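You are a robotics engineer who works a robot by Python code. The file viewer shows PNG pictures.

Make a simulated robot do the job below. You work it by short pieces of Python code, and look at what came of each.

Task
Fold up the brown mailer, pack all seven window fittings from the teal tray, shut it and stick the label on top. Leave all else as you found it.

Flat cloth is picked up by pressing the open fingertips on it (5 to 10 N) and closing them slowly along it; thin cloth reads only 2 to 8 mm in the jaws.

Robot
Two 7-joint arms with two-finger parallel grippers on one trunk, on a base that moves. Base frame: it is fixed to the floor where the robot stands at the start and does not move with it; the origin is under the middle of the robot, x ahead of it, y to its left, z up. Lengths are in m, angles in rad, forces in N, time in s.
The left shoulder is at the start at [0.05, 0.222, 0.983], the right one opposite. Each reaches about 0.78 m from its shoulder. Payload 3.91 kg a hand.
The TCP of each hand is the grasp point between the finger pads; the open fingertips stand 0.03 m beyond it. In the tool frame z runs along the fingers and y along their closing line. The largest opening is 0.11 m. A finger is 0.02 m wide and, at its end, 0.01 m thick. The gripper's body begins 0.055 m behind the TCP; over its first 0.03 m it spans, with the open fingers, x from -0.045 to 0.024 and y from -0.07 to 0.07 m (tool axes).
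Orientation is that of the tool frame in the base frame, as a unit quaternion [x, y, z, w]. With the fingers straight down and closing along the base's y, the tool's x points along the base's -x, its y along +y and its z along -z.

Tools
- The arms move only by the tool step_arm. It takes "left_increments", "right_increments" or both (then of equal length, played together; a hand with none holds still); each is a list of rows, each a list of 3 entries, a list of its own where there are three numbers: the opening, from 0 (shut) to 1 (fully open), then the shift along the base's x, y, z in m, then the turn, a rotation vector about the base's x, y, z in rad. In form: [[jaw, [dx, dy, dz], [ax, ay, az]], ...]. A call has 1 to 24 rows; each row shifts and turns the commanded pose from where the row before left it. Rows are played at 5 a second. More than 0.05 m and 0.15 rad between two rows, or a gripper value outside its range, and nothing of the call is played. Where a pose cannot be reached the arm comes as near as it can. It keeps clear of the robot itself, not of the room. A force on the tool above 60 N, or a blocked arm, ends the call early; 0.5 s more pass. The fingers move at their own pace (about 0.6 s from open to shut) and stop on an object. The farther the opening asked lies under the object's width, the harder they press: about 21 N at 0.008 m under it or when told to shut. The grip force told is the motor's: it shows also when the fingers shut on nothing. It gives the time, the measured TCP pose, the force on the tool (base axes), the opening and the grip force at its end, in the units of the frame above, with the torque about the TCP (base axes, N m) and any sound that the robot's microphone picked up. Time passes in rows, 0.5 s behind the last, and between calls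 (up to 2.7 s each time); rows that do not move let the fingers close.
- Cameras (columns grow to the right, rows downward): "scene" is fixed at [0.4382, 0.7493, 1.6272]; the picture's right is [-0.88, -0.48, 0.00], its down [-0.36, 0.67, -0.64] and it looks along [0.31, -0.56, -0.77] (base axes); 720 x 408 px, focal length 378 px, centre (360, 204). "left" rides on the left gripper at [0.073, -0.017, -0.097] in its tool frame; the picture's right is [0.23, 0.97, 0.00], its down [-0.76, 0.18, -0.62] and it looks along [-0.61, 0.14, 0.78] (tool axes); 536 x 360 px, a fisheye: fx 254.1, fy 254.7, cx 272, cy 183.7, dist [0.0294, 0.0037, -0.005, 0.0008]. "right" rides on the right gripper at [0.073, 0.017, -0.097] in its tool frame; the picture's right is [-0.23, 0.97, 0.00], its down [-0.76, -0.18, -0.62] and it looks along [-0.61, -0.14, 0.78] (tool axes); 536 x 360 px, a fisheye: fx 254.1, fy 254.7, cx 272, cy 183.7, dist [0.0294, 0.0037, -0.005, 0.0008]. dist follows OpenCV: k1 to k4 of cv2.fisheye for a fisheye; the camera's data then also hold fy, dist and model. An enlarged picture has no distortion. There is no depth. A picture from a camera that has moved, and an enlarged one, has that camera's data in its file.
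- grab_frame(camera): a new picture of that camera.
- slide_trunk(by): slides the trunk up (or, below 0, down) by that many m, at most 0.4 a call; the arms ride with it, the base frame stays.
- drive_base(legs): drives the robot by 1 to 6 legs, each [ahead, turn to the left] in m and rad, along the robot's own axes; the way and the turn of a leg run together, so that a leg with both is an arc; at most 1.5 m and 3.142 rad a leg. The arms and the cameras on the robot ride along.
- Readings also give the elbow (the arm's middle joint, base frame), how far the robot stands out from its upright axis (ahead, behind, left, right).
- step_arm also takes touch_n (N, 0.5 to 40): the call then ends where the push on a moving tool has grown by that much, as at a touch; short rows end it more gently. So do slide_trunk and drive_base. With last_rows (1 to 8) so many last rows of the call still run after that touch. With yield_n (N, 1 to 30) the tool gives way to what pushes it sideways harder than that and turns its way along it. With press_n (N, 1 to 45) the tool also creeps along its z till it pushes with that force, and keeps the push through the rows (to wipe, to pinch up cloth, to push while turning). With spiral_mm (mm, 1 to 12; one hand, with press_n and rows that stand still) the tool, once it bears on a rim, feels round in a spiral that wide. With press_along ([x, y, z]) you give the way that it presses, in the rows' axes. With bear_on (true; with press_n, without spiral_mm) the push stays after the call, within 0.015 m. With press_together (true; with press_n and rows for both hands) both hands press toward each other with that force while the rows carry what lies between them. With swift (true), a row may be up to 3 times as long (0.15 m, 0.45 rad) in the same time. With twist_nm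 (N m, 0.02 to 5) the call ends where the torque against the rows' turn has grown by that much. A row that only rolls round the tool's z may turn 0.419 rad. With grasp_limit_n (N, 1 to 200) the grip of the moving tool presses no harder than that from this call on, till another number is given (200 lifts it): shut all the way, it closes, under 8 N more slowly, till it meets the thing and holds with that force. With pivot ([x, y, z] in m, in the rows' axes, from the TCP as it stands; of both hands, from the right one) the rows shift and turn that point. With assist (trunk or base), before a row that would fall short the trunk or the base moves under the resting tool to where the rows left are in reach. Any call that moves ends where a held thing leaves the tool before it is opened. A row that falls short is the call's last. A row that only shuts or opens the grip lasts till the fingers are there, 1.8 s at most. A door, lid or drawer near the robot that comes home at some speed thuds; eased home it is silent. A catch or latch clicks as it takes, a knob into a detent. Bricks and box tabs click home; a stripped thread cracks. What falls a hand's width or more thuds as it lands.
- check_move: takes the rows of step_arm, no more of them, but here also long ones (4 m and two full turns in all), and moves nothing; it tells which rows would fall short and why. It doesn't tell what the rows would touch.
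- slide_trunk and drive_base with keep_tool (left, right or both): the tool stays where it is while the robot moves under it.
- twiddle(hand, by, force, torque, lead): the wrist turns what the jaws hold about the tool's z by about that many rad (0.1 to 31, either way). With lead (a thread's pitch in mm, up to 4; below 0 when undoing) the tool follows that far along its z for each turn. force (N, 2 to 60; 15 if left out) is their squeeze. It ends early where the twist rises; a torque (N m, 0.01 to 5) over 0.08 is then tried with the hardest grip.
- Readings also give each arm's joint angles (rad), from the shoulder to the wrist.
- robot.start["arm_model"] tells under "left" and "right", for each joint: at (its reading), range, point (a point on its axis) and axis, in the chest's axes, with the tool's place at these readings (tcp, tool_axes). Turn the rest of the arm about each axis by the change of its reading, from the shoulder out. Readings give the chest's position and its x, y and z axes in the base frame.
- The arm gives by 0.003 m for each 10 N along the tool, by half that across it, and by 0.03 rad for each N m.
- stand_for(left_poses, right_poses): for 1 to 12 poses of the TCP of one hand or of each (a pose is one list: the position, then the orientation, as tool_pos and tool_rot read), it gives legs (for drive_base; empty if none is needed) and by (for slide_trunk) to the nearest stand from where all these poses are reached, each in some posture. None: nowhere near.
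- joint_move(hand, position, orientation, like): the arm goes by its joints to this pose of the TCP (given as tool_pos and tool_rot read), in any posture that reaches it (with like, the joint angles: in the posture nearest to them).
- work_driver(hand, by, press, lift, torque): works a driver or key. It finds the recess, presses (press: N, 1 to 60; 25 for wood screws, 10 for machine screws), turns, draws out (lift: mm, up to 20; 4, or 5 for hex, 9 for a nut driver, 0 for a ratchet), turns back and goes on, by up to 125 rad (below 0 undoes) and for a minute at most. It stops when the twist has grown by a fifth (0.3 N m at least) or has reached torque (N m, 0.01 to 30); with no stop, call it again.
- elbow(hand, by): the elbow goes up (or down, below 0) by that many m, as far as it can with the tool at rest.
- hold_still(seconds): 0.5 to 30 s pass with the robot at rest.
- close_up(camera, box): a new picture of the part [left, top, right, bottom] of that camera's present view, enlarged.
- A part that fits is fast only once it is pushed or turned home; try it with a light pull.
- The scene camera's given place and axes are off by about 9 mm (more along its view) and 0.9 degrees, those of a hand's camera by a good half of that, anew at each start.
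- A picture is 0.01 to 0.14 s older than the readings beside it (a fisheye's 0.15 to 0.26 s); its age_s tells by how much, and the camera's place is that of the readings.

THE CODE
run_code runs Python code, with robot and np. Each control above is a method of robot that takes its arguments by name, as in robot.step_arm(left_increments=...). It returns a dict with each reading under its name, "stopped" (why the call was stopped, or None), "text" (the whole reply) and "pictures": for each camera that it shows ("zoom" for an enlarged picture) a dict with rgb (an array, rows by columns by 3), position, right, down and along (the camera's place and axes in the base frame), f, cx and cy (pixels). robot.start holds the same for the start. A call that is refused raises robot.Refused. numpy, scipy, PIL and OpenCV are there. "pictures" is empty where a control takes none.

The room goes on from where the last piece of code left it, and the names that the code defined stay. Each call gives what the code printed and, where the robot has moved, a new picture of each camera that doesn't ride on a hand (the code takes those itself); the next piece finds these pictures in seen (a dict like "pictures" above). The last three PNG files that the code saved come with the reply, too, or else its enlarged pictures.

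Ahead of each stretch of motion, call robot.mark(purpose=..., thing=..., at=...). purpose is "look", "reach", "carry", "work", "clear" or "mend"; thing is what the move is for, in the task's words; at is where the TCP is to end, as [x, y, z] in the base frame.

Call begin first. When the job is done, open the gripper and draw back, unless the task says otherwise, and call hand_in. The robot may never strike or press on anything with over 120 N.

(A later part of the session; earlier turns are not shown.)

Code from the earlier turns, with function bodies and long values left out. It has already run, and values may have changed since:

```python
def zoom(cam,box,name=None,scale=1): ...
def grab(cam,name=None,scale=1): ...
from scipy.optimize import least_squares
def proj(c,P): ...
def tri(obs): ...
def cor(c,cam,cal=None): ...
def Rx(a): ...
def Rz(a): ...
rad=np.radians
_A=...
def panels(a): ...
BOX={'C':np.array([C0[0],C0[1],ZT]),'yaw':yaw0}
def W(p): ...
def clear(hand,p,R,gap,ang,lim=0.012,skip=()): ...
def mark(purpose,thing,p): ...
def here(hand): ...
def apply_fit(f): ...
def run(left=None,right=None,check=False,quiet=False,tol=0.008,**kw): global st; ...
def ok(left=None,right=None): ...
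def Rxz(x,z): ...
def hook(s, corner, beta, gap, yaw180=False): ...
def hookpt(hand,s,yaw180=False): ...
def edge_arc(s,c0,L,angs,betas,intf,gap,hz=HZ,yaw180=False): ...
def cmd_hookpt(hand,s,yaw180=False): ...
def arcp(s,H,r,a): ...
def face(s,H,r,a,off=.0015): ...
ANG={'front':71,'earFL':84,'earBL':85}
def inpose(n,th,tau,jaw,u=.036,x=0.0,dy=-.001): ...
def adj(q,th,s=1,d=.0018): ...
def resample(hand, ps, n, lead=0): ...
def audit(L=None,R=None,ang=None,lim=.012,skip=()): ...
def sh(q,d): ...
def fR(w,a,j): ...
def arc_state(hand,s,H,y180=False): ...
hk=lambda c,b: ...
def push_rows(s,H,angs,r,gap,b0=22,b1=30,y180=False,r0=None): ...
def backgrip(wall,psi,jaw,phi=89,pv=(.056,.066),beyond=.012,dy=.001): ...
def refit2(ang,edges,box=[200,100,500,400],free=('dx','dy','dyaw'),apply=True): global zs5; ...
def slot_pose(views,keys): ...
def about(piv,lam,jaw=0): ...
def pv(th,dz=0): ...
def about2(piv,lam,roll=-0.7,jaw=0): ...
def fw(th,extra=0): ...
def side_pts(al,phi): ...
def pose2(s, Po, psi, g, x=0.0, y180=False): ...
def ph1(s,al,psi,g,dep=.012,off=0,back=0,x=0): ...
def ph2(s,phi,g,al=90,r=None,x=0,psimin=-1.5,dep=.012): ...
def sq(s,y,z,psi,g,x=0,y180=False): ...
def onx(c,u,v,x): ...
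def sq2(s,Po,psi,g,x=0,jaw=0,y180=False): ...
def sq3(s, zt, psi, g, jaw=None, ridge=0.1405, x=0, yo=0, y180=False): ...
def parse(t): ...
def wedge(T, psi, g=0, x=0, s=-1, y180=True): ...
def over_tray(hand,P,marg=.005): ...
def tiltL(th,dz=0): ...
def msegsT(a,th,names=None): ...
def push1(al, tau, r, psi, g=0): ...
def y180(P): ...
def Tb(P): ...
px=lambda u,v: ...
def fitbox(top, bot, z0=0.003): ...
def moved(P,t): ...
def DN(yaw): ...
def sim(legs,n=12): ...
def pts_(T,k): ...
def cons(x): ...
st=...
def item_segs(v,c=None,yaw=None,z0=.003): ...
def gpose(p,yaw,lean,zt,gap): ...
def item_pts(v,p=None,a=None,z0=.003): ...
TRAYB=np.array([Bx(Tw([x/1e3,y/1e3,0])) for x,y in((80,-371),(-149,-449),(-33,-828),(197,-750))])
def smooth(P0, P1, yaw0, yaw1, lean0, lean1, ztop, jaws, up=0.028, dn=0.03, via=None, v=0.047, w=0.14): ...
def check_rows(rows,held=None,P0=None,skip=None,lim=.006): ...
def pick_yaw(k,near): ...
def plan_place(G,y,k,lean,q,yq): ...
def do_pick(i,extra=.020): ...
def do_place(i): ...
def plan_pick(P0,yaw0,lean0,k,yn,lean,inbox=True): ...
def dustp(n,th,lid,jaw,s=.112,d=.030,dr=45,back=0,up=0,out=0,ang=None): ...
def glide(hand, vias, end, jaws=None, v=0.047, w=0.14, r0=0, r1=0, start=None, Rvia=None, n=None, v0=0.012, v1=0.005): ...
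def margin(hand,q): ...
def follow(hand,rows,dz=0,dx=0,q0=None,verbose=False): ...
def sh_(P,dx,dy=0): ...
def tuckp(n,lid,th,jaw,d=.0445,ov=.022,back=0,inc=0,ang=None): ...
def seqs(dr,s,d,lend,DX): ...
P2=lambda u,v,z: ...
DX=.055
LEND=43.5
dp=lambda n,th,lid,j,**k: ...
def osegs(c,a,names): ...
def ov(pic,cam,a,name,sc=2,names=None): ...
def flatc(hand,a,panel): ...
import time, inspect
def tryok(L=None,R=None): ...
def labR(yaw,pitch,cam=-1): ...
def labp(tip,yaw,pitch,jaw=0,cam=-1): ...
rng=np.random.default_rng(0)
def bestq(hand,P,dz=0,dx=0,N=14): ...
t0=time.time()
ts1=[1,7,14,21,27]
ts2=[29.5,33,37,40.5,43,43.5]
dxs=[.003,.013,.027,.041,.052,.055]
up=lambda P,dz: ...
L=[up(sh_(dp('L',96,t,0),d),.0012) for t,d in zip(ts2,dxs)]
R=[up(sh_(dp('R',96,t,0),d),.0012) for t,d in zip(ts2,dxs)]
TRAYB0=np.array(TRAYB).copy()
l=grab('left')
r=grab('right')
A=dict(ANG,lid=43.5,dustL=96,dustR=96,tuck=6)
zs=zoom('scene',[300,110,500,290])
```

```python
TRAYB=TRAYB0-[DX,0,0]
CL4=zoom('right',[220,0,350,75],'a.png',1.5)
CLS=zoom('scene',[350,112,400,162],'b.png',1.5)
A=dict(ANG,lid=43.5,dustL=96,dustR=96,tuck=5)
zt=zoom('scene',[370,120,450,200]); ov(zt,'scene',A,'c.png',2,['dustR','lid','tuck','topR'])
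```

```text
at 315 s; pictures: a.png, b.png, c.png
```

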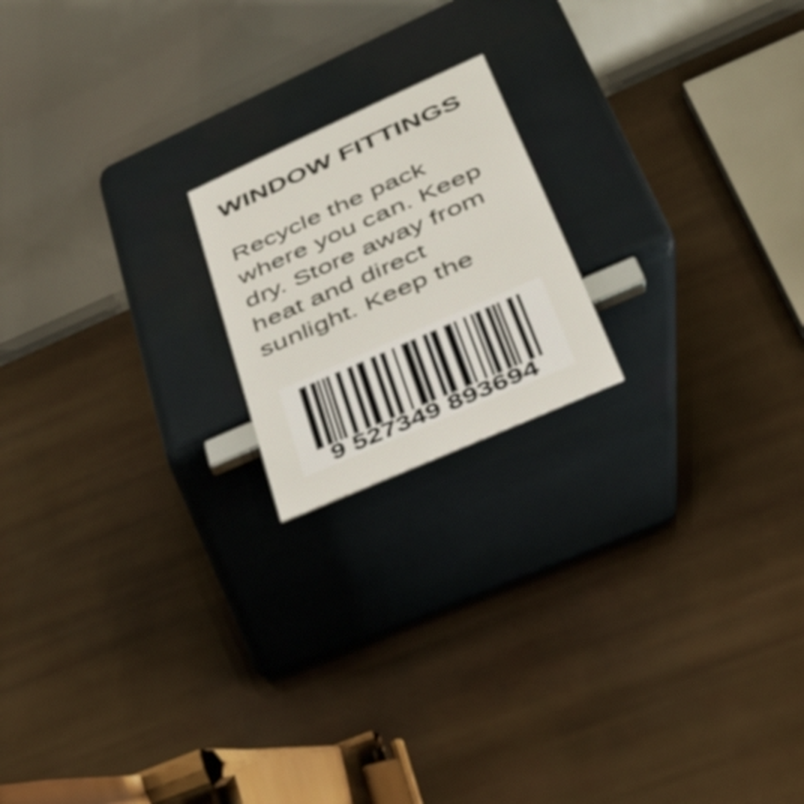

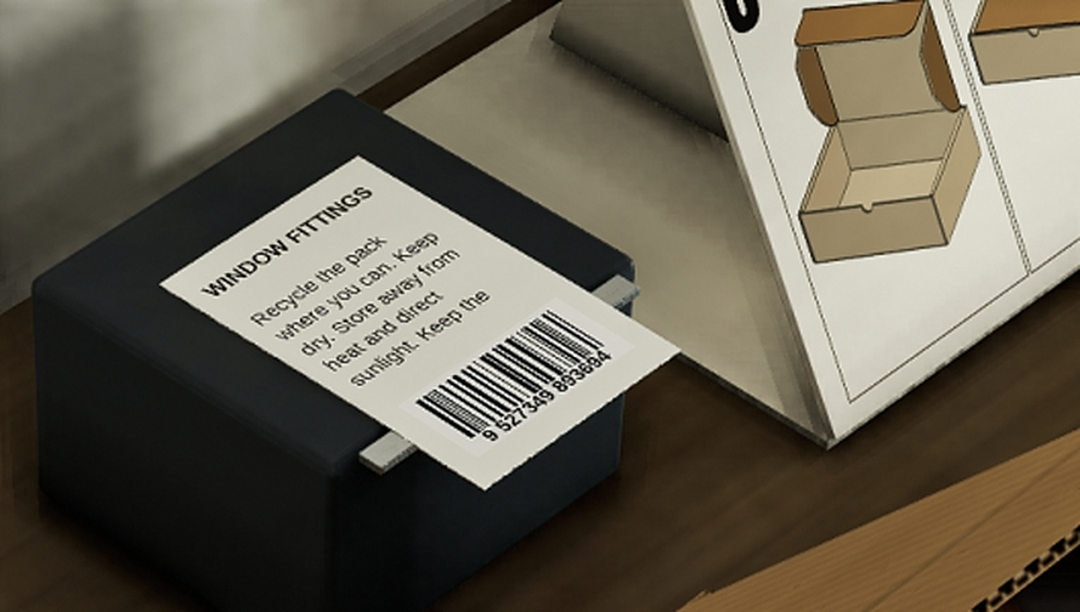

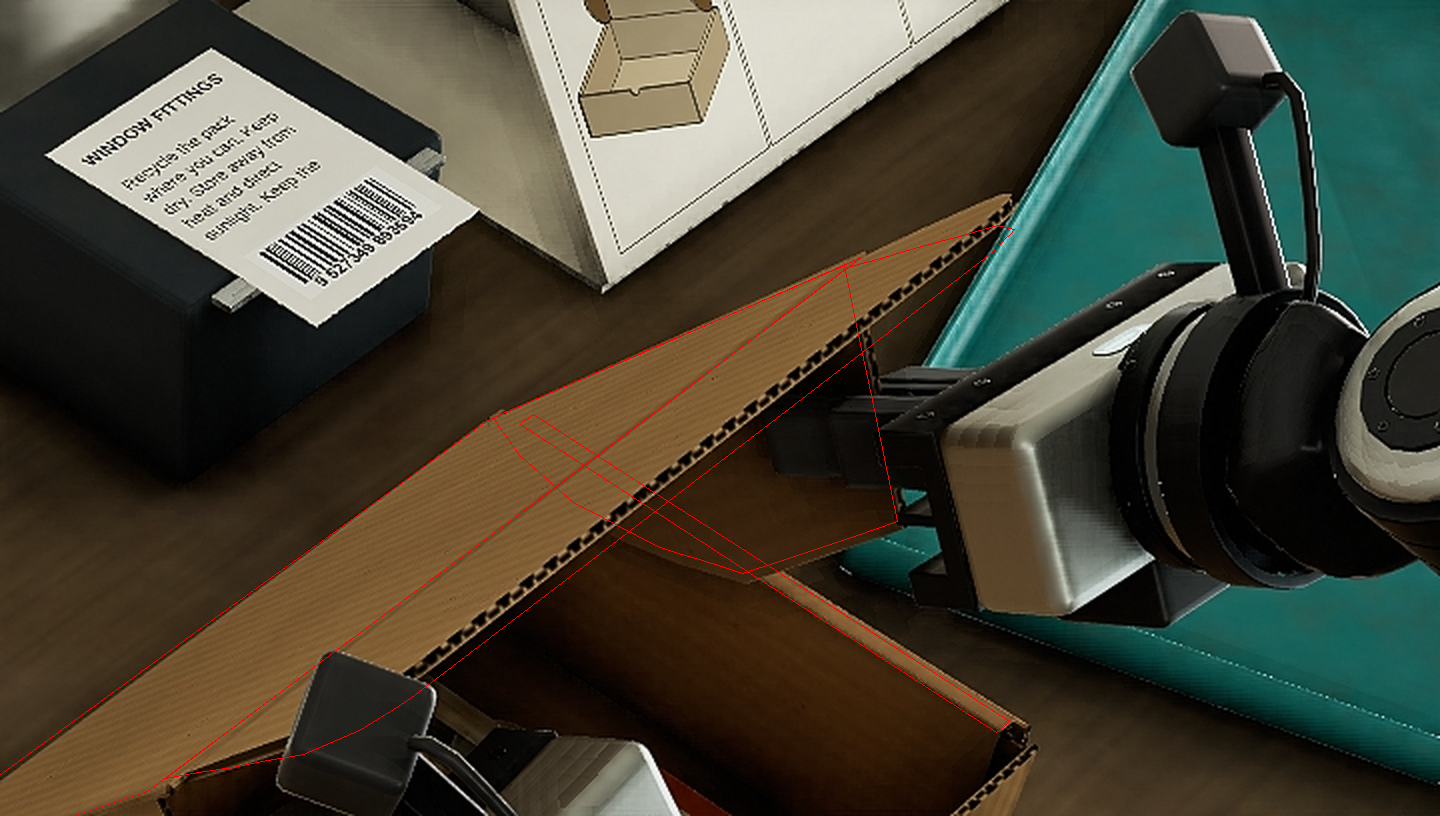

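```python
A=dict(ANG,lid=43.5,dustL=96,dustR=89,tuck=-1)
ov(zt,'scene',A,'c.png',2,['dustR','lid','tuck','topR'])
JO=.016/.11; JT=.026/.11
p0,R0,_=here('right')
TK=tuckp('R',43.5,0,JT)
print(np.round(TK[0]*1000,1),np.round(TK[1],2), np.round(p0*1000,1))
b1=p0-.05*R0[:,2]
pre=tuckp('R',43.5,0,JT,back=.045)
midR=Rx(rad(35))@DN(-180)
for vias,Rv in (([p0-.055*R0[:,2],[-.10,-.20,.21],tuckp('R',43.5,0,JT,back=.075)[0]],[midR]),([p0-.055*R0[:,2],[-.10,-.20,.21],tuckp('R',43.5,0,JT,back=.075)[0]],None)):
    R=[(p0,R0,JO)]+glide('right',vias,TK,jaws=(JO,JT,.4),r0=.035,r1=.035,Rvia=Rv)
    print(len(R),tryok(None,R),follow('right',R)[0])
    audit(None,R,A,lim=.010)
for P in R: print(np.round(P[0]*1000),np.round(P[1][:,2],2),np.round(P[1][:,0],2))
```

```text
[ -48.3 -130.   243.6] [[ 0.66 -0.75  0.  ]
 [ 0.    0.    1.  ]
 [-0.75 -0.66  0.  ]] [ -35.  -123.6  165.4]
22 ok (0.125, 4, 3)
 row 0 L [] R ['dustR:fing:0']
 row 1 L [] R ['dustR:tip:2']
 row 2 L [] R ['dustR:tip:7']
 hands: 122mm Lrail-Rrail row 0
21 ok (0.091, 4, 4)
 row 0 L [] R ['dustR:fing:0']
 row 1 L [] R ['dustR:tip:1']
 row 2 L [] R ['dustR:tip:7']
 hands: 122mm Lrail-Rrail row 0
[ -35. -124.  165.] [ 0.84 -0.03 -0.55] [ 0.54 -0.1   0.84]
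[ -50. -124.  175.] [ 0.84 -0.03 -0.55] [ 0.54 -0.1   0.84]
[ -67. -129.  187.] [ 0.82  0.   -0.58] [ 0.57 -0.14  0.81]
[ -74. -134.  191.] [ 0.77  0.08 -0.64] [ 0.64 -0.21  0.74]
[ -81. -140.  196.] [ 0.71  0.16 -0.68] [ 0.7  -0.28  0.66]
[ -86. -148.  199.] [ 0.65  0.25 -0.72] [ 0.75 -0.34  0.57]
[ -89. -156.  202.] [ 0.59  0.33 -0.74] [ 0.8  -0.38  0.46]
[ -92. -166.  204.] [ 0.52  0.42 -0.74] [ 0.84 -0.42  0.35]
[ -93. -175.  206.] [ 0.46  0.51 -0.73] [ 0.87 -0.44  0.24]
[ -93. -184.  209.] [ 0.39  0.59 -0.71] [ 0.89 -0.45  0.12]
[ -90. -193.  214.] [ 0.33  0.67 -0.67] [ 0.9  -0.44 -0.  ]
[ -85. -199.  219.] [ 0.27  0.74 -0.61] [ 0.9  -0.42 -0.12]
[ -78. -202.  225.] [ 0.21  0.81 -0.55] [ 0.89 -0.39 -0.24]
[ -69. -202.  230.] [ 0.16  0.87 -0.47] [ 0.87 -0.35 -0.35]
[ -62. -198.  235.] [ 0.11  0.92 -0.38] [ 0.84 -0.29 -0.46]
[ -57. -191.  238.] [ 0.07  0.95 -0.29] [ 0.8  -0.23 -0.55]
[ -53. -182.  240.] [ 0.04  0.98 -0.19] [ 0.75 -0.15 -0.64]
[ -51. -172.  242.] [ 0.01  1.   -0.08] [ 0.7  -0.07 -0.71]
[ -49. -159.  243.] [0. 1. 0.] [ 0.66  0.   -0.75]
[ -48. -140.  244.] [0. 1. 0.] [ 0.66  0.   -0.75]
[ -48. -130.  244.] [0. 1. 0.] [ 0.66  0.   -0.75]
at 315 s; pictures: scene, c.png
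```

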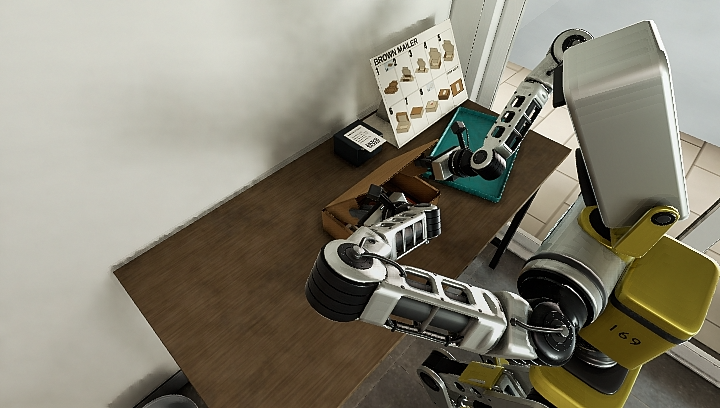

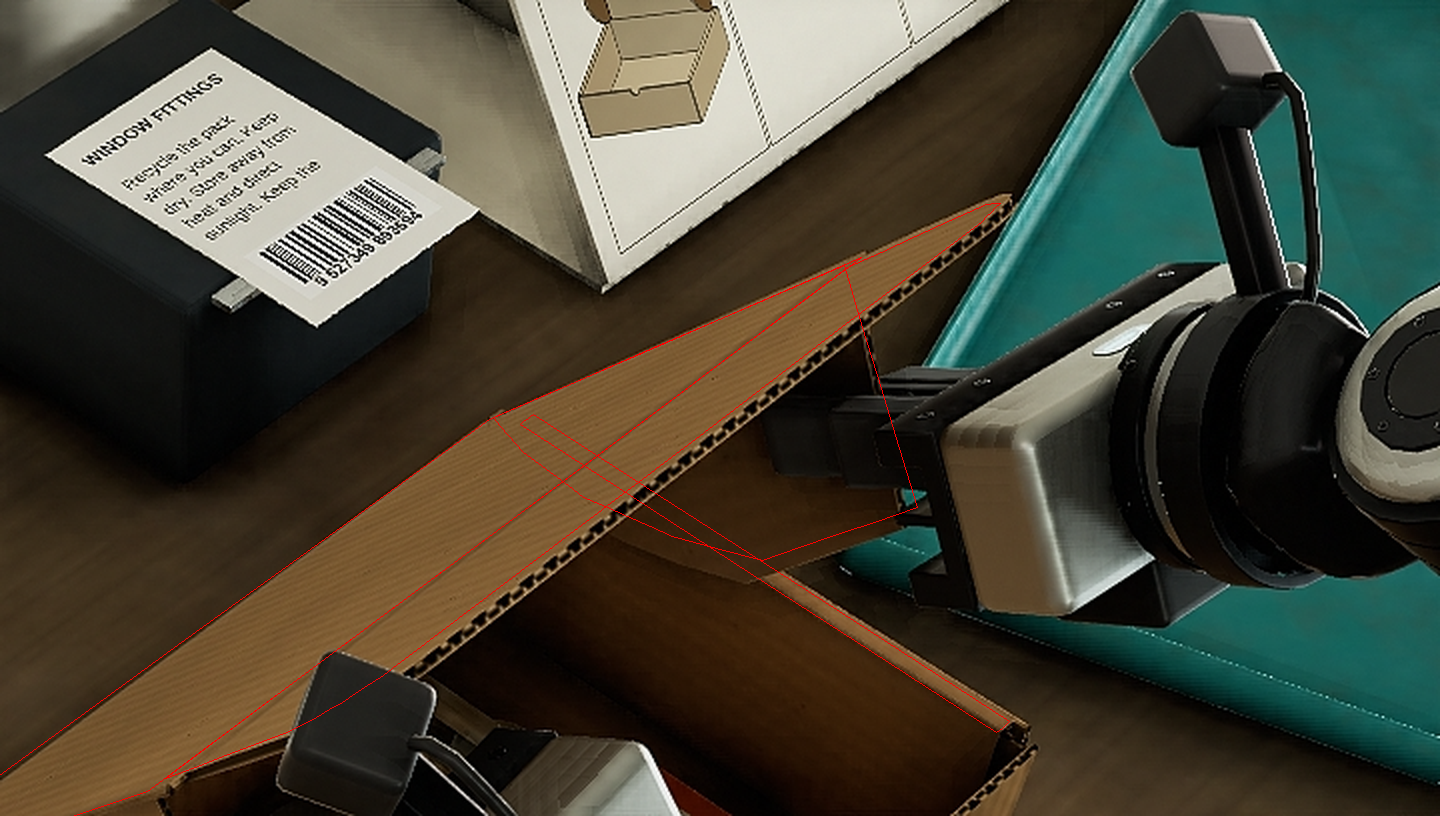

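```python
TK=tuckp('R',43.5,-.5,JT)
R=[(p0,R0,JO)]+glide('right',[p0-.055*R0[:,2],[-.10,-.20,.21],tuckp('R',43.5,0,JT,back=.075)[0]],TK,jaws=(JO,JT,.4),r0=.035,r1=.035)
ok(None,R)
mark('reach','mailer\'s tuck flap',TK[0])
run(right=R)
l=grab('left'); r=grab('right')
A=dict(ANG,lid=43.5,dustL=96,dustR=87,tuck=-1)
ov(r,'right',A,'r.png',2,['front','back','topL','topR','dustL','dustR','lid','tuck'])
zt=zoom('scene',[370,120,450,200]); ov(zt,'scene',A,'c.png',2,['dustR','lid','tuck','topR'])
```

```text
t 319.8 stopped: None | base [-500.  -28.] chest z 1.081
  left [-35.6 122.4 166.3] z [ 0.844  0.023 -0.536] y [ 0.075 -0.994  0.075] F [-1.   2.6  4. ] T [ 0.04 -0.2   0.  ] gap 0.0026 12.6
  right [ -48.  -129.3  244.5] z [-0.003  1.    -0.002] y [-0.759 -0.003 -0.651] F [-0.3 -0.5  0.8] T [-0.01 -0.01  0.  ] gap 0.0254 0.2
   > right joints allow a turn about the tool's z of: [2.793, -4.538]
at 320 s; pictures: scene, r.png, c.png
```

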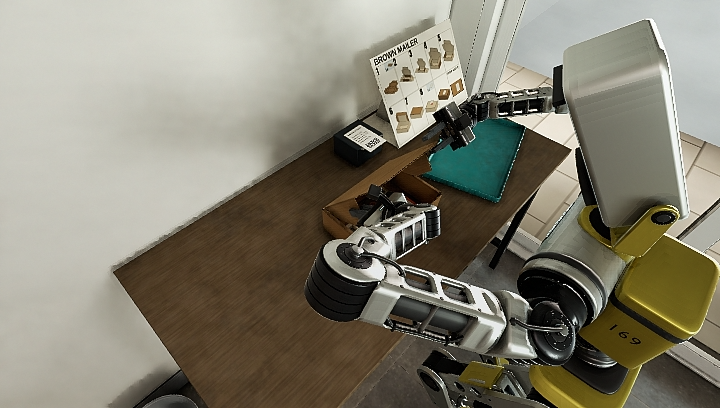

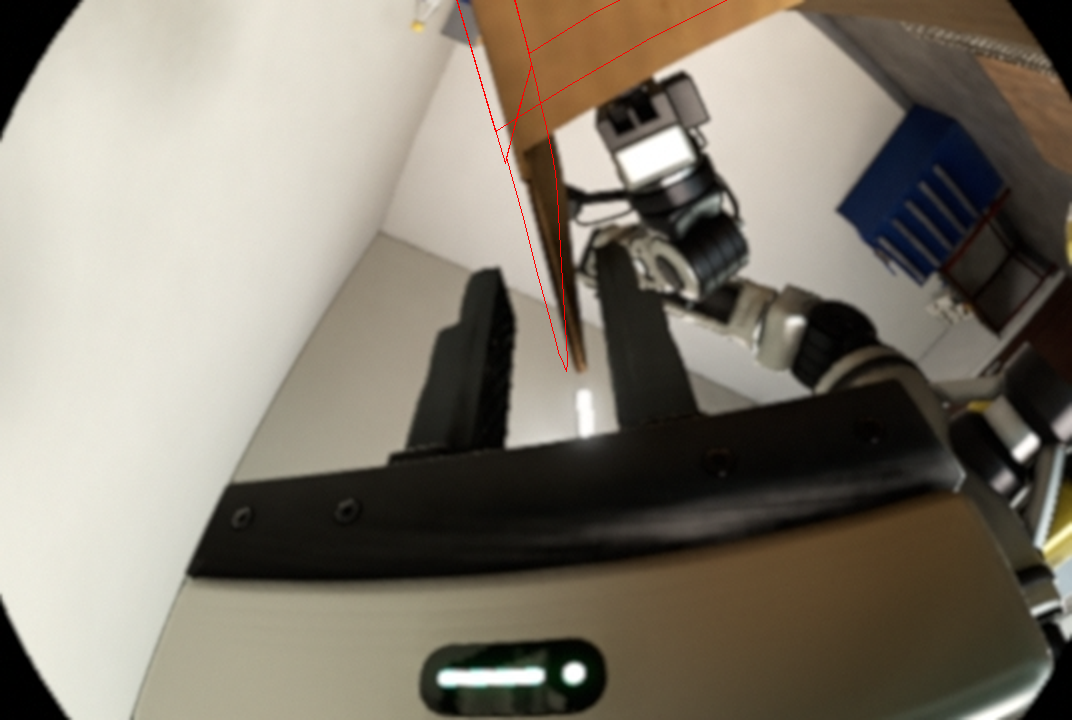

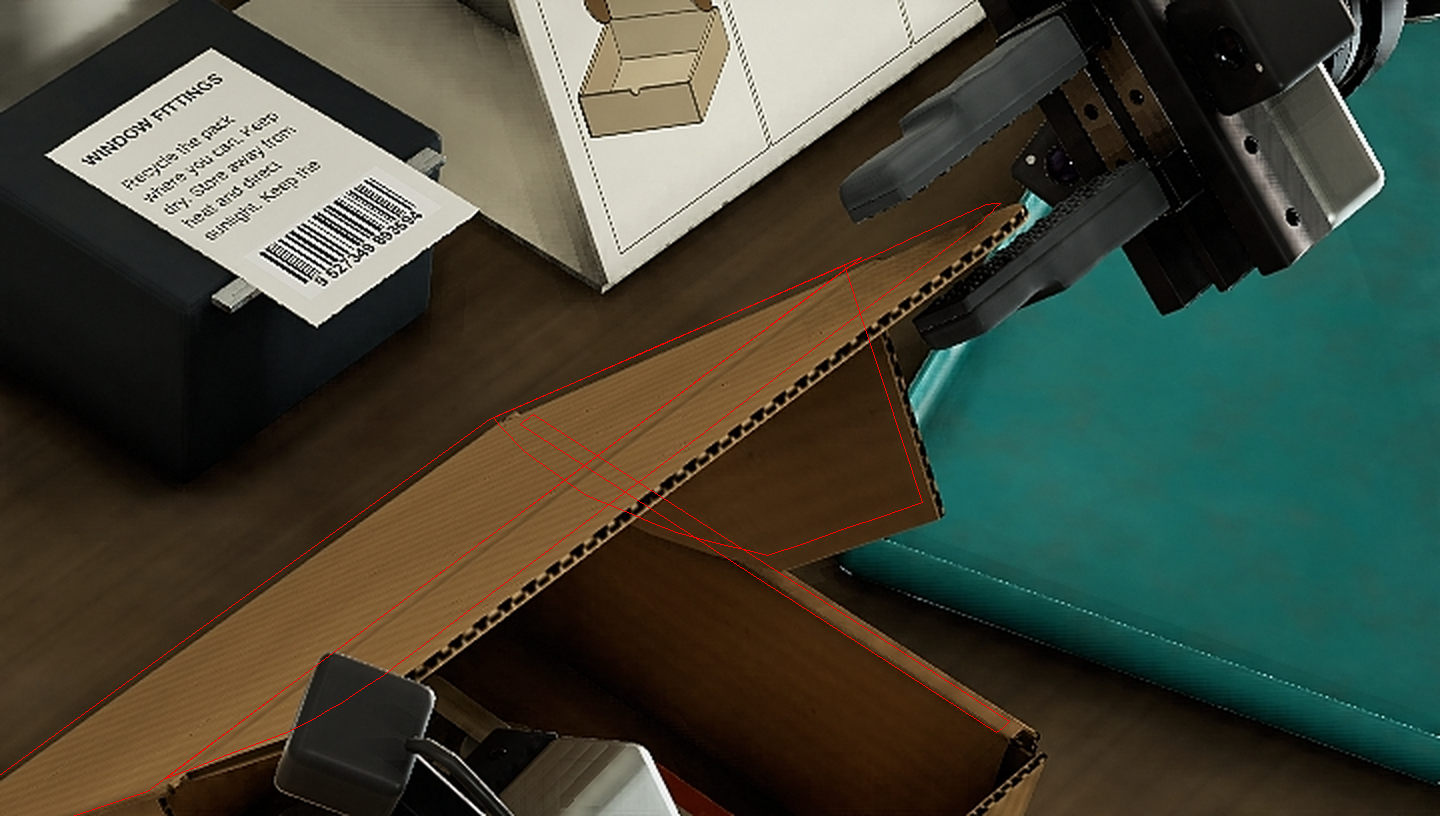

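```python
c=cor(zt,'scene')
A0=dict(ANG,lid=43.5,dustL=96,dustR=87,tuck=-1)
def feats(x):
    a=dict(A0,lid=43.5+x[3]); P=panels(a)
    Q=np.array([P['lid'][0],P['lid'][1],P['tuck'][3],P['front'][1],P['lid'][2]])
    Q=Q@Rz(rad(x[2])).T+[x[0]/1e3,x[1]/1e3,0]
    return np.array([proj(c,W(q)) for q in Q])*2
f0=feats([0,0,0,0]); print(np.round(f0))
d=np.array([[18,-1],[15,6],[16,10],[10,8],[2,2]])
s=least_squares(lambda x:(feats(x)-f0-d).ravel(),np.zeros(4),diff_step=None,x_scale=1); print(s.x,np.round(s.fun,1))
zl=zoom('scene',[310,180,390,250]); 
BOXs=dict(BOX); apply_fit({'dx':s.x[0]/1e3,'dy':s.x[1]/1e3,'dyaw':rad(s.x[2])})
A=dict(A0,lid=43.5+s.x[3])
ov(zt,'scene',A,'c.png',2,['dustR','lid','tuck','topR','front'])
ov(zl,'scene',A,'b.png',1.5,['dustL','lid','tuck','topL','outL','back'])
ov(r,'right',A,'r.png',2,['front','back','topL','topR','dustL','dustR','lid','tuck'])
print(flatc('right',A,'tuck')[0]*1000,flatc('left',A,'dustL')[0]*1000)
```

```text
[[ 489.  419.]
 [ 861.  258.]
 [ 982.  221.]
 [1035.  755.]
 [ 148.  792.]]
[-1.3901 -1.4703 -0.9817  0.3267] [-1.8  1.9  0.9  1.9 -1.4  0.7  0.6 -0.4  1.4 -2.9]
[385.0831 -98.618   -1.9997] [291.795  160.6575   1.687 ]
at 320 s; pictures: c.png, b.png, r.png
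```

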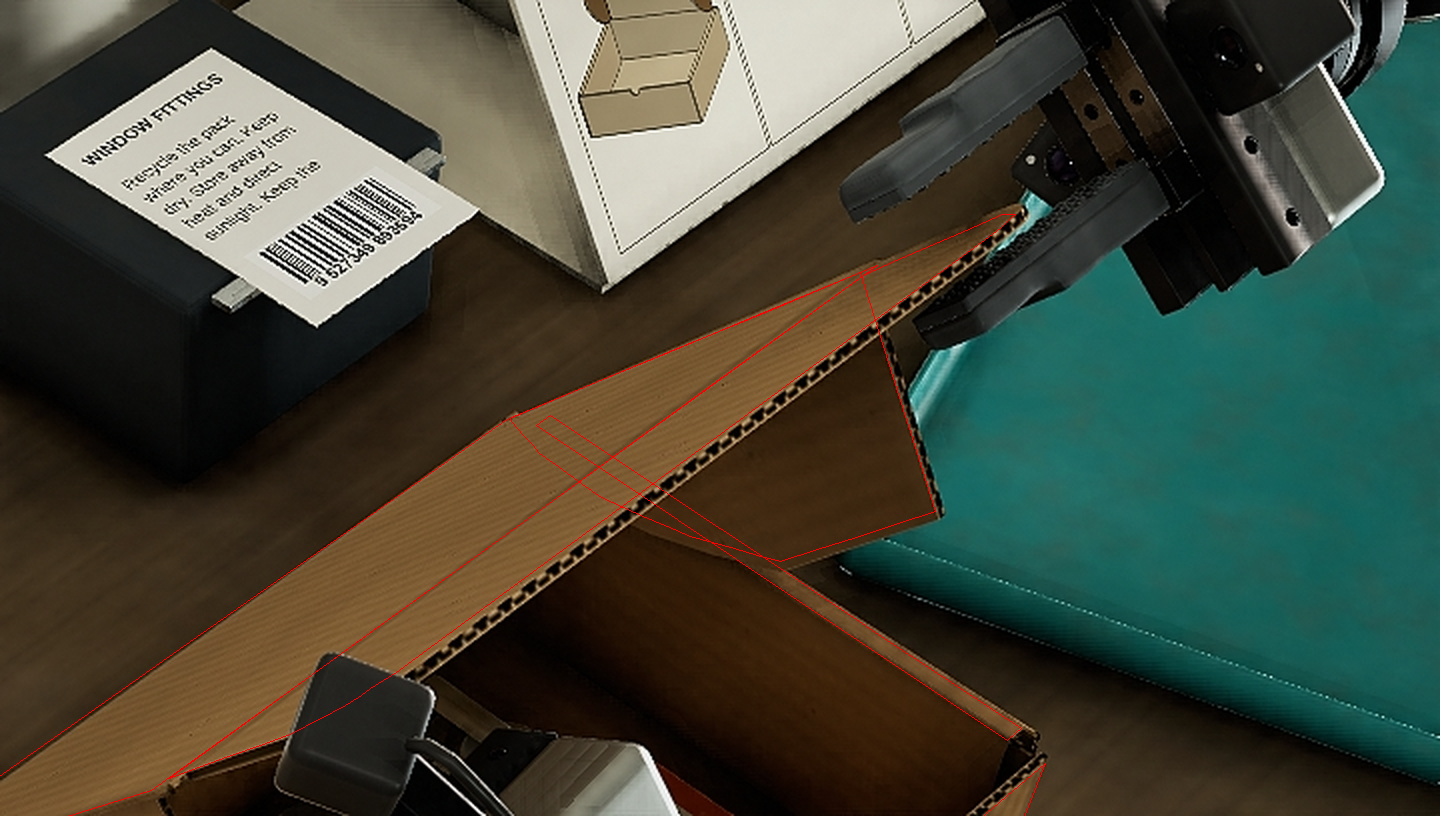

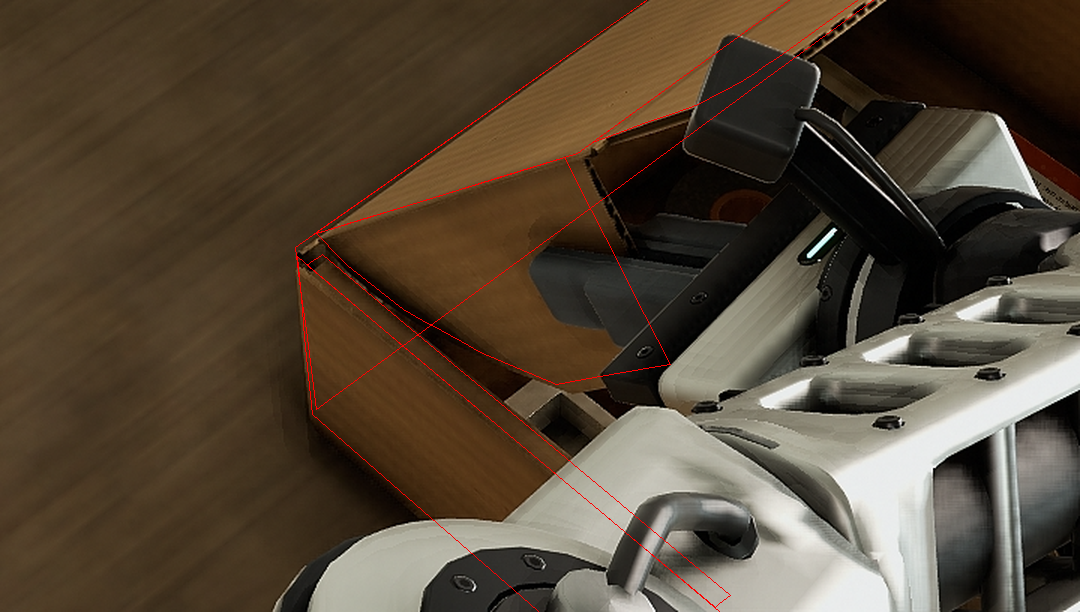

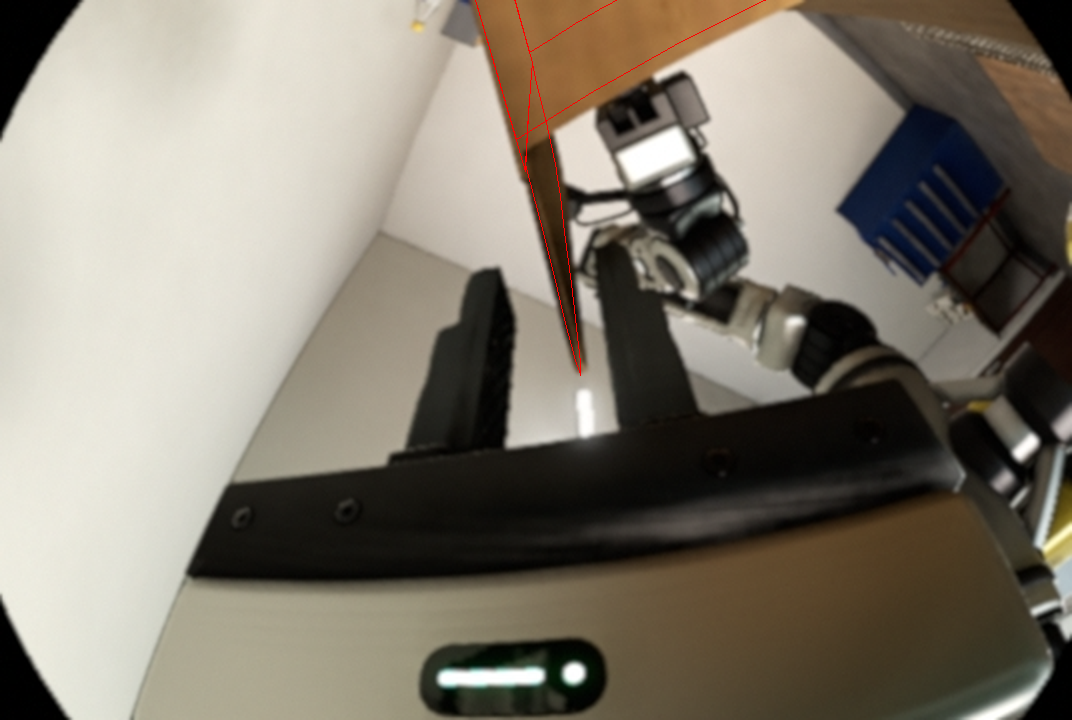

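```python
zr=zoom('right',[210,30,350,200],'a.png',1.8)
ov(zr,'right',A,'r.png',1.8,['dustR','lid','tuck'])
zt2=zoom('scene',[405,120,440,150],'b.png',1.5)
print(zr['rgb'].shape)
```

```text
(536, 536, 3)
at 320 s; pictures: a.png, r.png, b.png
```

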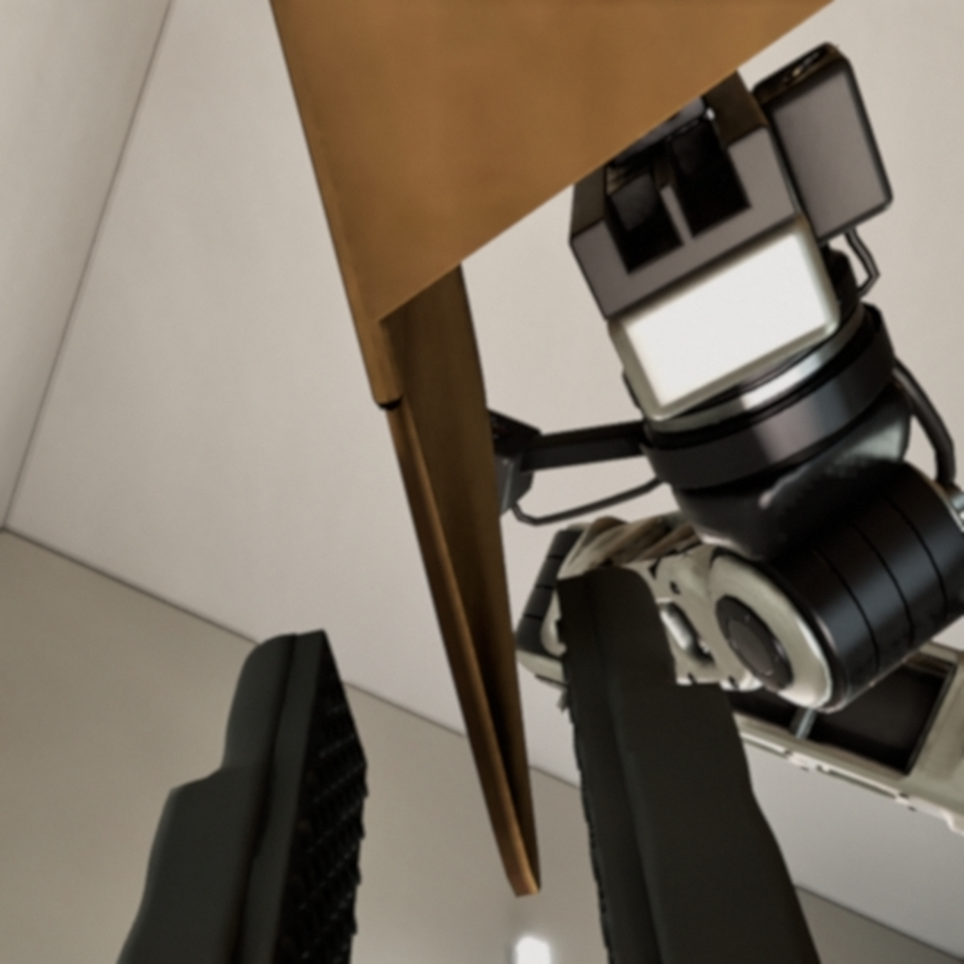

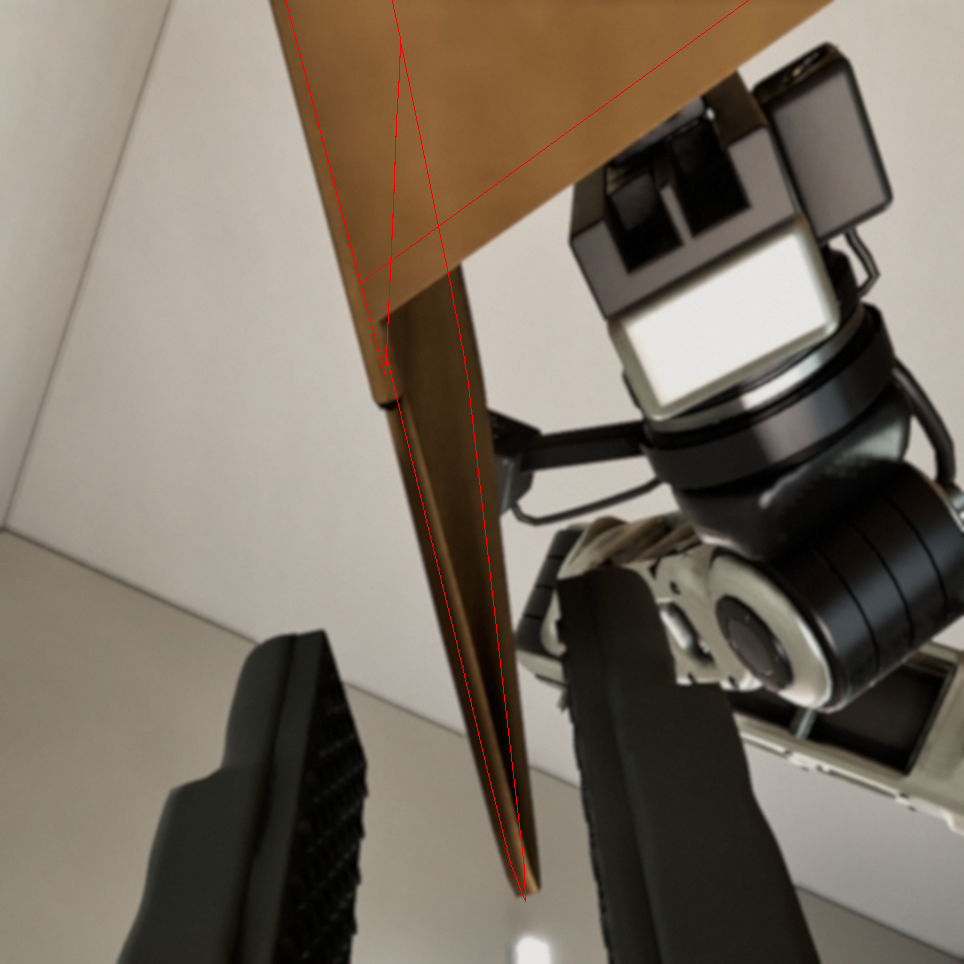

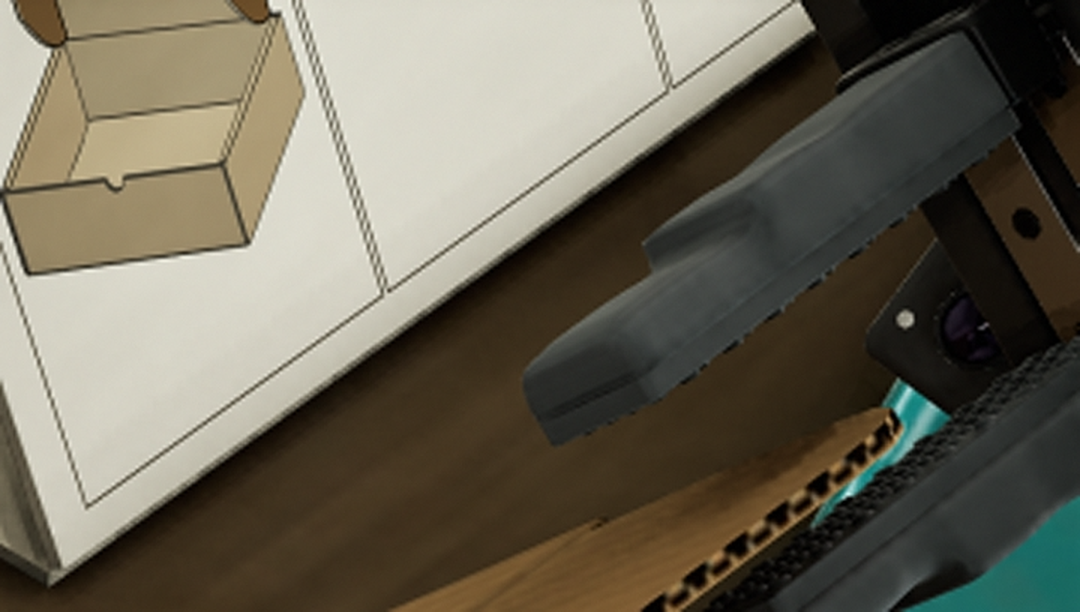

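```python
SRC={n:inspect.getsource(globals()[n]) for n in ('panels','frames','tuckp')}
for n,s_ in SRC.items():
    s_=s_.replace('.342','.344').replace('(342,','(344,').replace('(335,s*128)','(338,s*128)').replace('(310.6,','(314.5,')
    exec(s_,globals())
LIDN=43.8
A=dict(ANG,lid=LIDN,dustL=96,dustR=87,tuck=-1)
print('right tips in tuck coords',flatc('right',A,'tuck')[0]*1000)
def tk(lid,th,jaw=0,**k): return tuckp('R',lid,th,jaw,**{'d':.042,'ov':.0235,**k})
for lid,th in ((LIDN,-1),(LIDN,50),(LIDN,97),(60,97),(66,97),(71,97),(74,97),(74,91),(75,90),(76,89)):
    a=dict(ANG,lid=lid,tuck=th,dustL=87,dustR=87); P=tk(lid,th,.003/.11); Pn=panels(a)
    print(lid,th,'tip',np.round(Pn['tuck'][3]*1000,1)[[0,2]],'hinge',np.round(Pn['tuck'][0]*1000,1)[[0,2]],np.round(P[0]*1000,1),clear('right',P[0],P[1],.003,a,.008,skip=('tuck',)),over_tray('right',P))
print(np.round(panels(ANG)['front']*1000,1),np.round(panels(ANG)['topR']*1000,1))
```

```text
right tips in tuck coords [385.0836 -98.618   -1.9341]
43.8 -1 tip [-66.  263.9] hinge [-21.1 210.9] [ -48.3 -128.5  242.9] [] ('cam', array([ -13., -241.,  143.]))
43.8 50 tip [-90.6 209.3] hinge [-21.1 210.9] [ -63.1 -128.5  209.9] [] ('body', array([ -50., -231.,  154.]))
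43.8 97 tip [-67.3 159. ] hinge [-21.1 210.9] [ -49.  -128.5  179.5] ['dustR:fing:-4'] ('body', array([ -23., -231.,  124.]))
60 97 tip [-83.1 110.7] hinge [-53.2 173.5] [ -71.3 -128.5  135.5] ['dustR:fing:-4'] ('blk', array([ -71., -237.,   85.]))
66 97 tip [-85.4  92. ] hinge [-62.2 157.5] [ -76.2 -128.5  117.9] ['dustR:fing:-4'] ('blk', array([ -71., -237.,   67.]))
71 97 tip [-85.8  76.3] hinge [-68.4 143.6] [ -78.9 -128.5  102.9] ['outR:fing:7', 'topR:fing:7', 'inR:fing:7', 'dustR:fing:-4'] ('blk', array([ -69., -237.,   53.]))
74 97 tip [-85.4  66.8] hinge [-71.6 135. ] [ -79.9 -128.5   93.8] ['front:fing:8', 'earFR:fing:3', 'outR:fing:-2', 'topR:fing:-2', 'inR:fing:-1', 'dustR:fing:-4'] ('blk', array([ -68., -237.,   44.]))
74 91 tip [-92.5  68.7] hinge [-71.6 135. ] [ -84.2 -128.5   94.9] ['earFR:fing:3', 'outR:fing:-1', 'topR:fing:-1', 'inR:fing:-1', 'dustR:fing:-1'] ('blk', array([ -75., -238.,   50.]))
75 90 tip [-93.4  65.8] hinge [-72.5 132. ] [ -85.1 -128.5   92. ] ['front:fing:6', 'earFR:fing:0', 'outR:fing:-4', 'topR:fing:-4', 'inR:fing:-4', 'dustR:fing:-0'] ('wr', array([ -87., -356.,   51.]))
76 89 tip [-94.3  62.8] hinge [-73.4 129.1] [ -86.  -128.5   89.1] ['front:fing:3', 'earFR:fing:-2', 'outR:fing:-6', 'topR:fing:-6', 'inR:fing:-6', 'dustR:fing:0'] ('wr', array([ -88., -356.,   48.]))
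[[ -91.  -135.5    1.5]
 [ -97.  -135.5   77.3]
 [ -97.   135.5   77.3]
 [ -91.   135.5    1.5]] [[ -86.  -138.    80.5]
 [ -86.  -132.    80.5]
 [  86.  -132.    80.5]
 [  86.  -138.    80.5]]
at 320 s; pictures: none, as the robot has not moved
```

```python
def tk(lid,th,jaw=0,**k): return tuckp('R',lid,th,jaw,**{'d':.0425,'ov':.011,**k})
for lid,th in ((LIDN,90),(66,97),(71,96),(73,93),(74,91)):
    a=dict(ANG,lid=lid,tuck=th,dustL=89,dustR=89); P=tk(lid,th,.003/.11); Pn=panels(a)
    print(lid,th,'tip',np.round(Pn['tuck'][3]*1000,1)[[0,2]],clear('right',P[0],P[1],.003,a,.006,skip=('tuck',)))
R=[tk(LIDN,-1,.016/.11),tk(LIDN,-1,0),tk(LIDN,-1,0)]
ok(None,R)
mark('reach','mailer\'s tuck flap',R[-1][0])
run(right=R,grasp_limit_n=200)
zr=zoom('right',[210,30,350,200],'a.png',1.8)
zt2=zoom('scene',[400,115,445,155],'b.png',1.5)
```

```text
43.8 90 tip [-73.3 165. ] ['dustR:fing:-0']
66 97 tip [-85.4  92. ] ['dustR:fing:-1']
71 96 tip [-87.   76.6] ['dustR:fing:-1']
73 93 tip [-90.3  71.2] ['earFR:fing:5', 'outR:fing:1', 'topR:fing:0', 'inR:fing:0', 'dustR:fing:-1']
74 91 tip [-92.5  68.7] ['earFR:fing:3', 'outR:fing:-2', 'topR:fing:-2', 'inR:fing:-2', 'dustR:fing:-1']
t 320.5 stopped: None | base [-498.  -35.] chest z 1.081
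  left [-35.5 120.3 166.1] z [ 0.843  0.036 -0.537] y [ 0.086 -0.994  0.069] F [-0.7 -3.1  3.2] T [ 0.15 -0.1  -0.2 ] gap 0.0026 12.8
  right [ -48.2 -137.   242.6] z [-0.001  1.     0.001] y [-0.763 -0.    -0.646] F [ 0.1  4.2 -0.1] T [0.   0.03 0.19] gap 0.0018 21.6
   > left_mean force: [-1.88, -2.98, 3.7]
   > right_mean force: [2.75, 4.22, -0.02]
   > right joints allow a turn about the tool's z of: [2.793, -4.538]
at 321 s; pictures: scene, a.png, b.png
```

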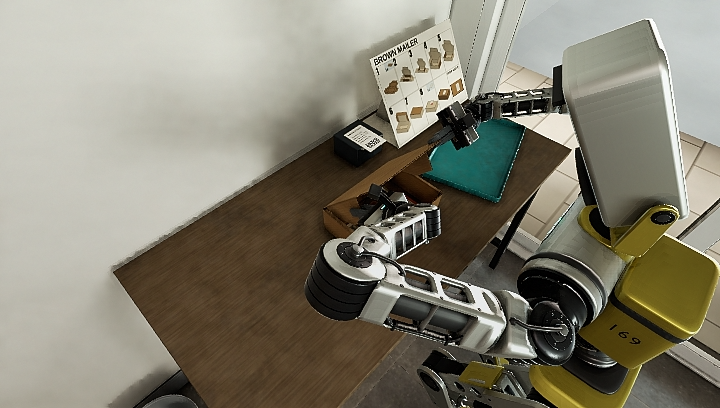

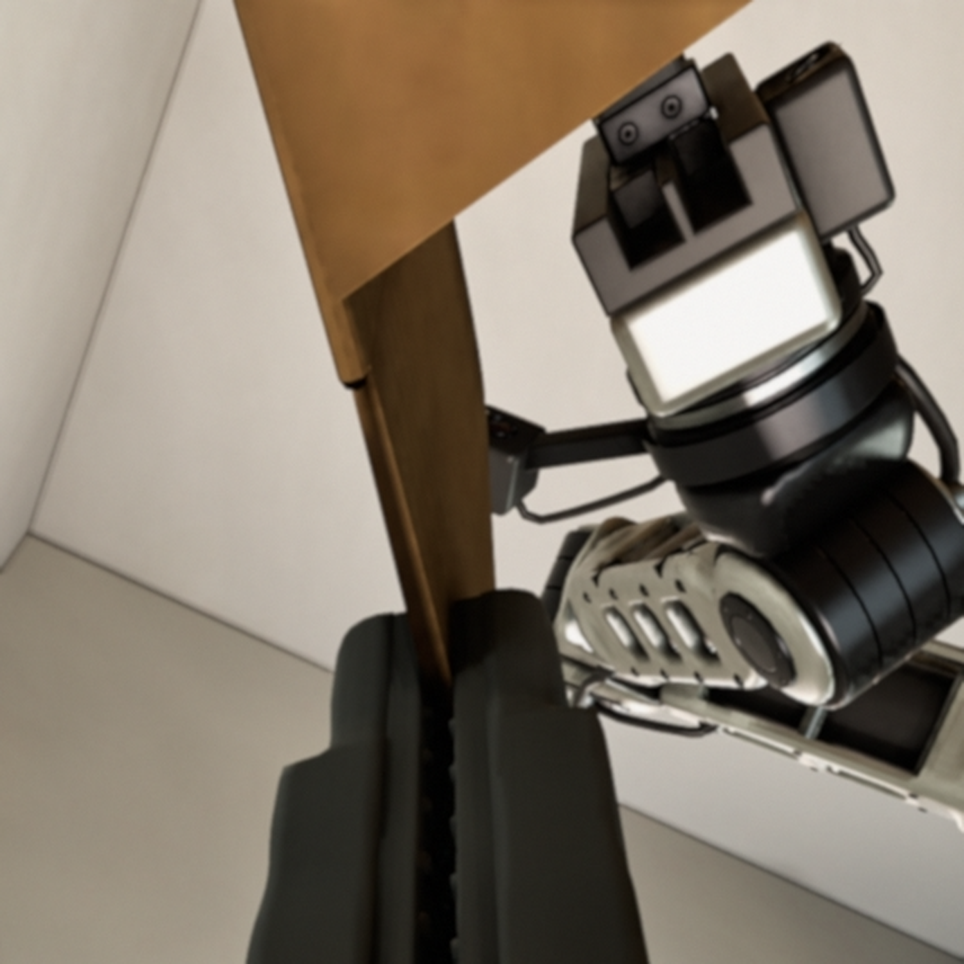

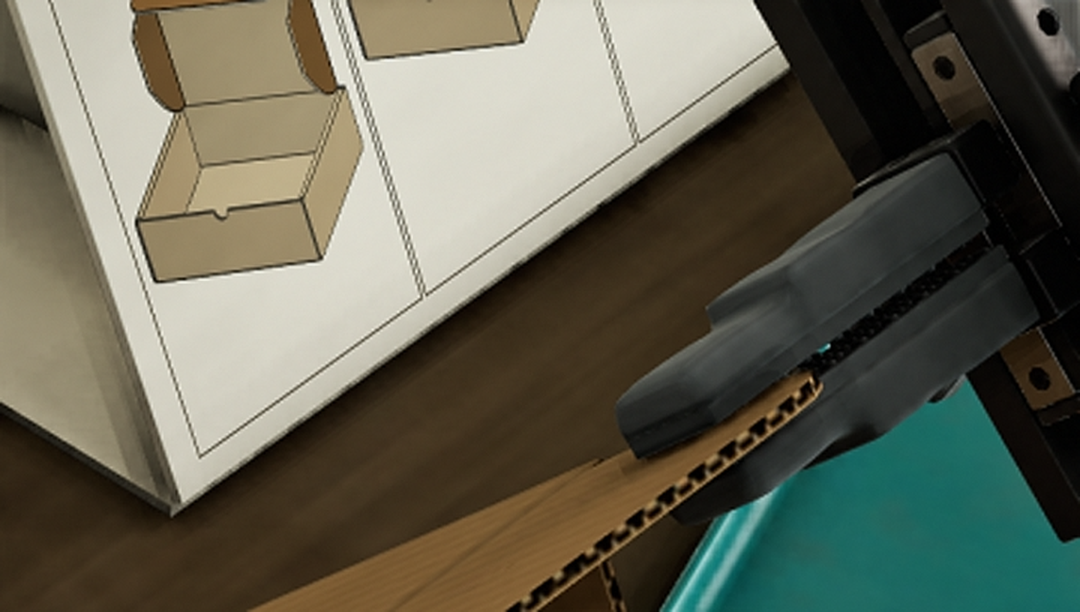

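```python
zt=zoom('scene',[370,120,450,200]); ov(zt,'scene',A,'c.png',2,['dustR','lid','tuck','topR','front'])
ov(zr,'right',A,'r.png',1.8,['dustR','lid','tuck'])
print(flatc('right',A,'tuck')[0]*1000,flatc('left',A,'dustL')[0]*1000)
cr=cor(zr,'right'); cs=cor(zt2,'scene')
try:
    X=tri([(cr,np.array([355,383])/1.8),(cs,np.array([598,462])/1.5)]); print(X)
except Exception as e: print(e)
```

```text
[ 385.7356 -106.9762    1.639 ] [291.0542 160.534    4.7581]
ray() missing 1 required positional argument: 'v'
at 321 s; pictures: c.png, r.png
```

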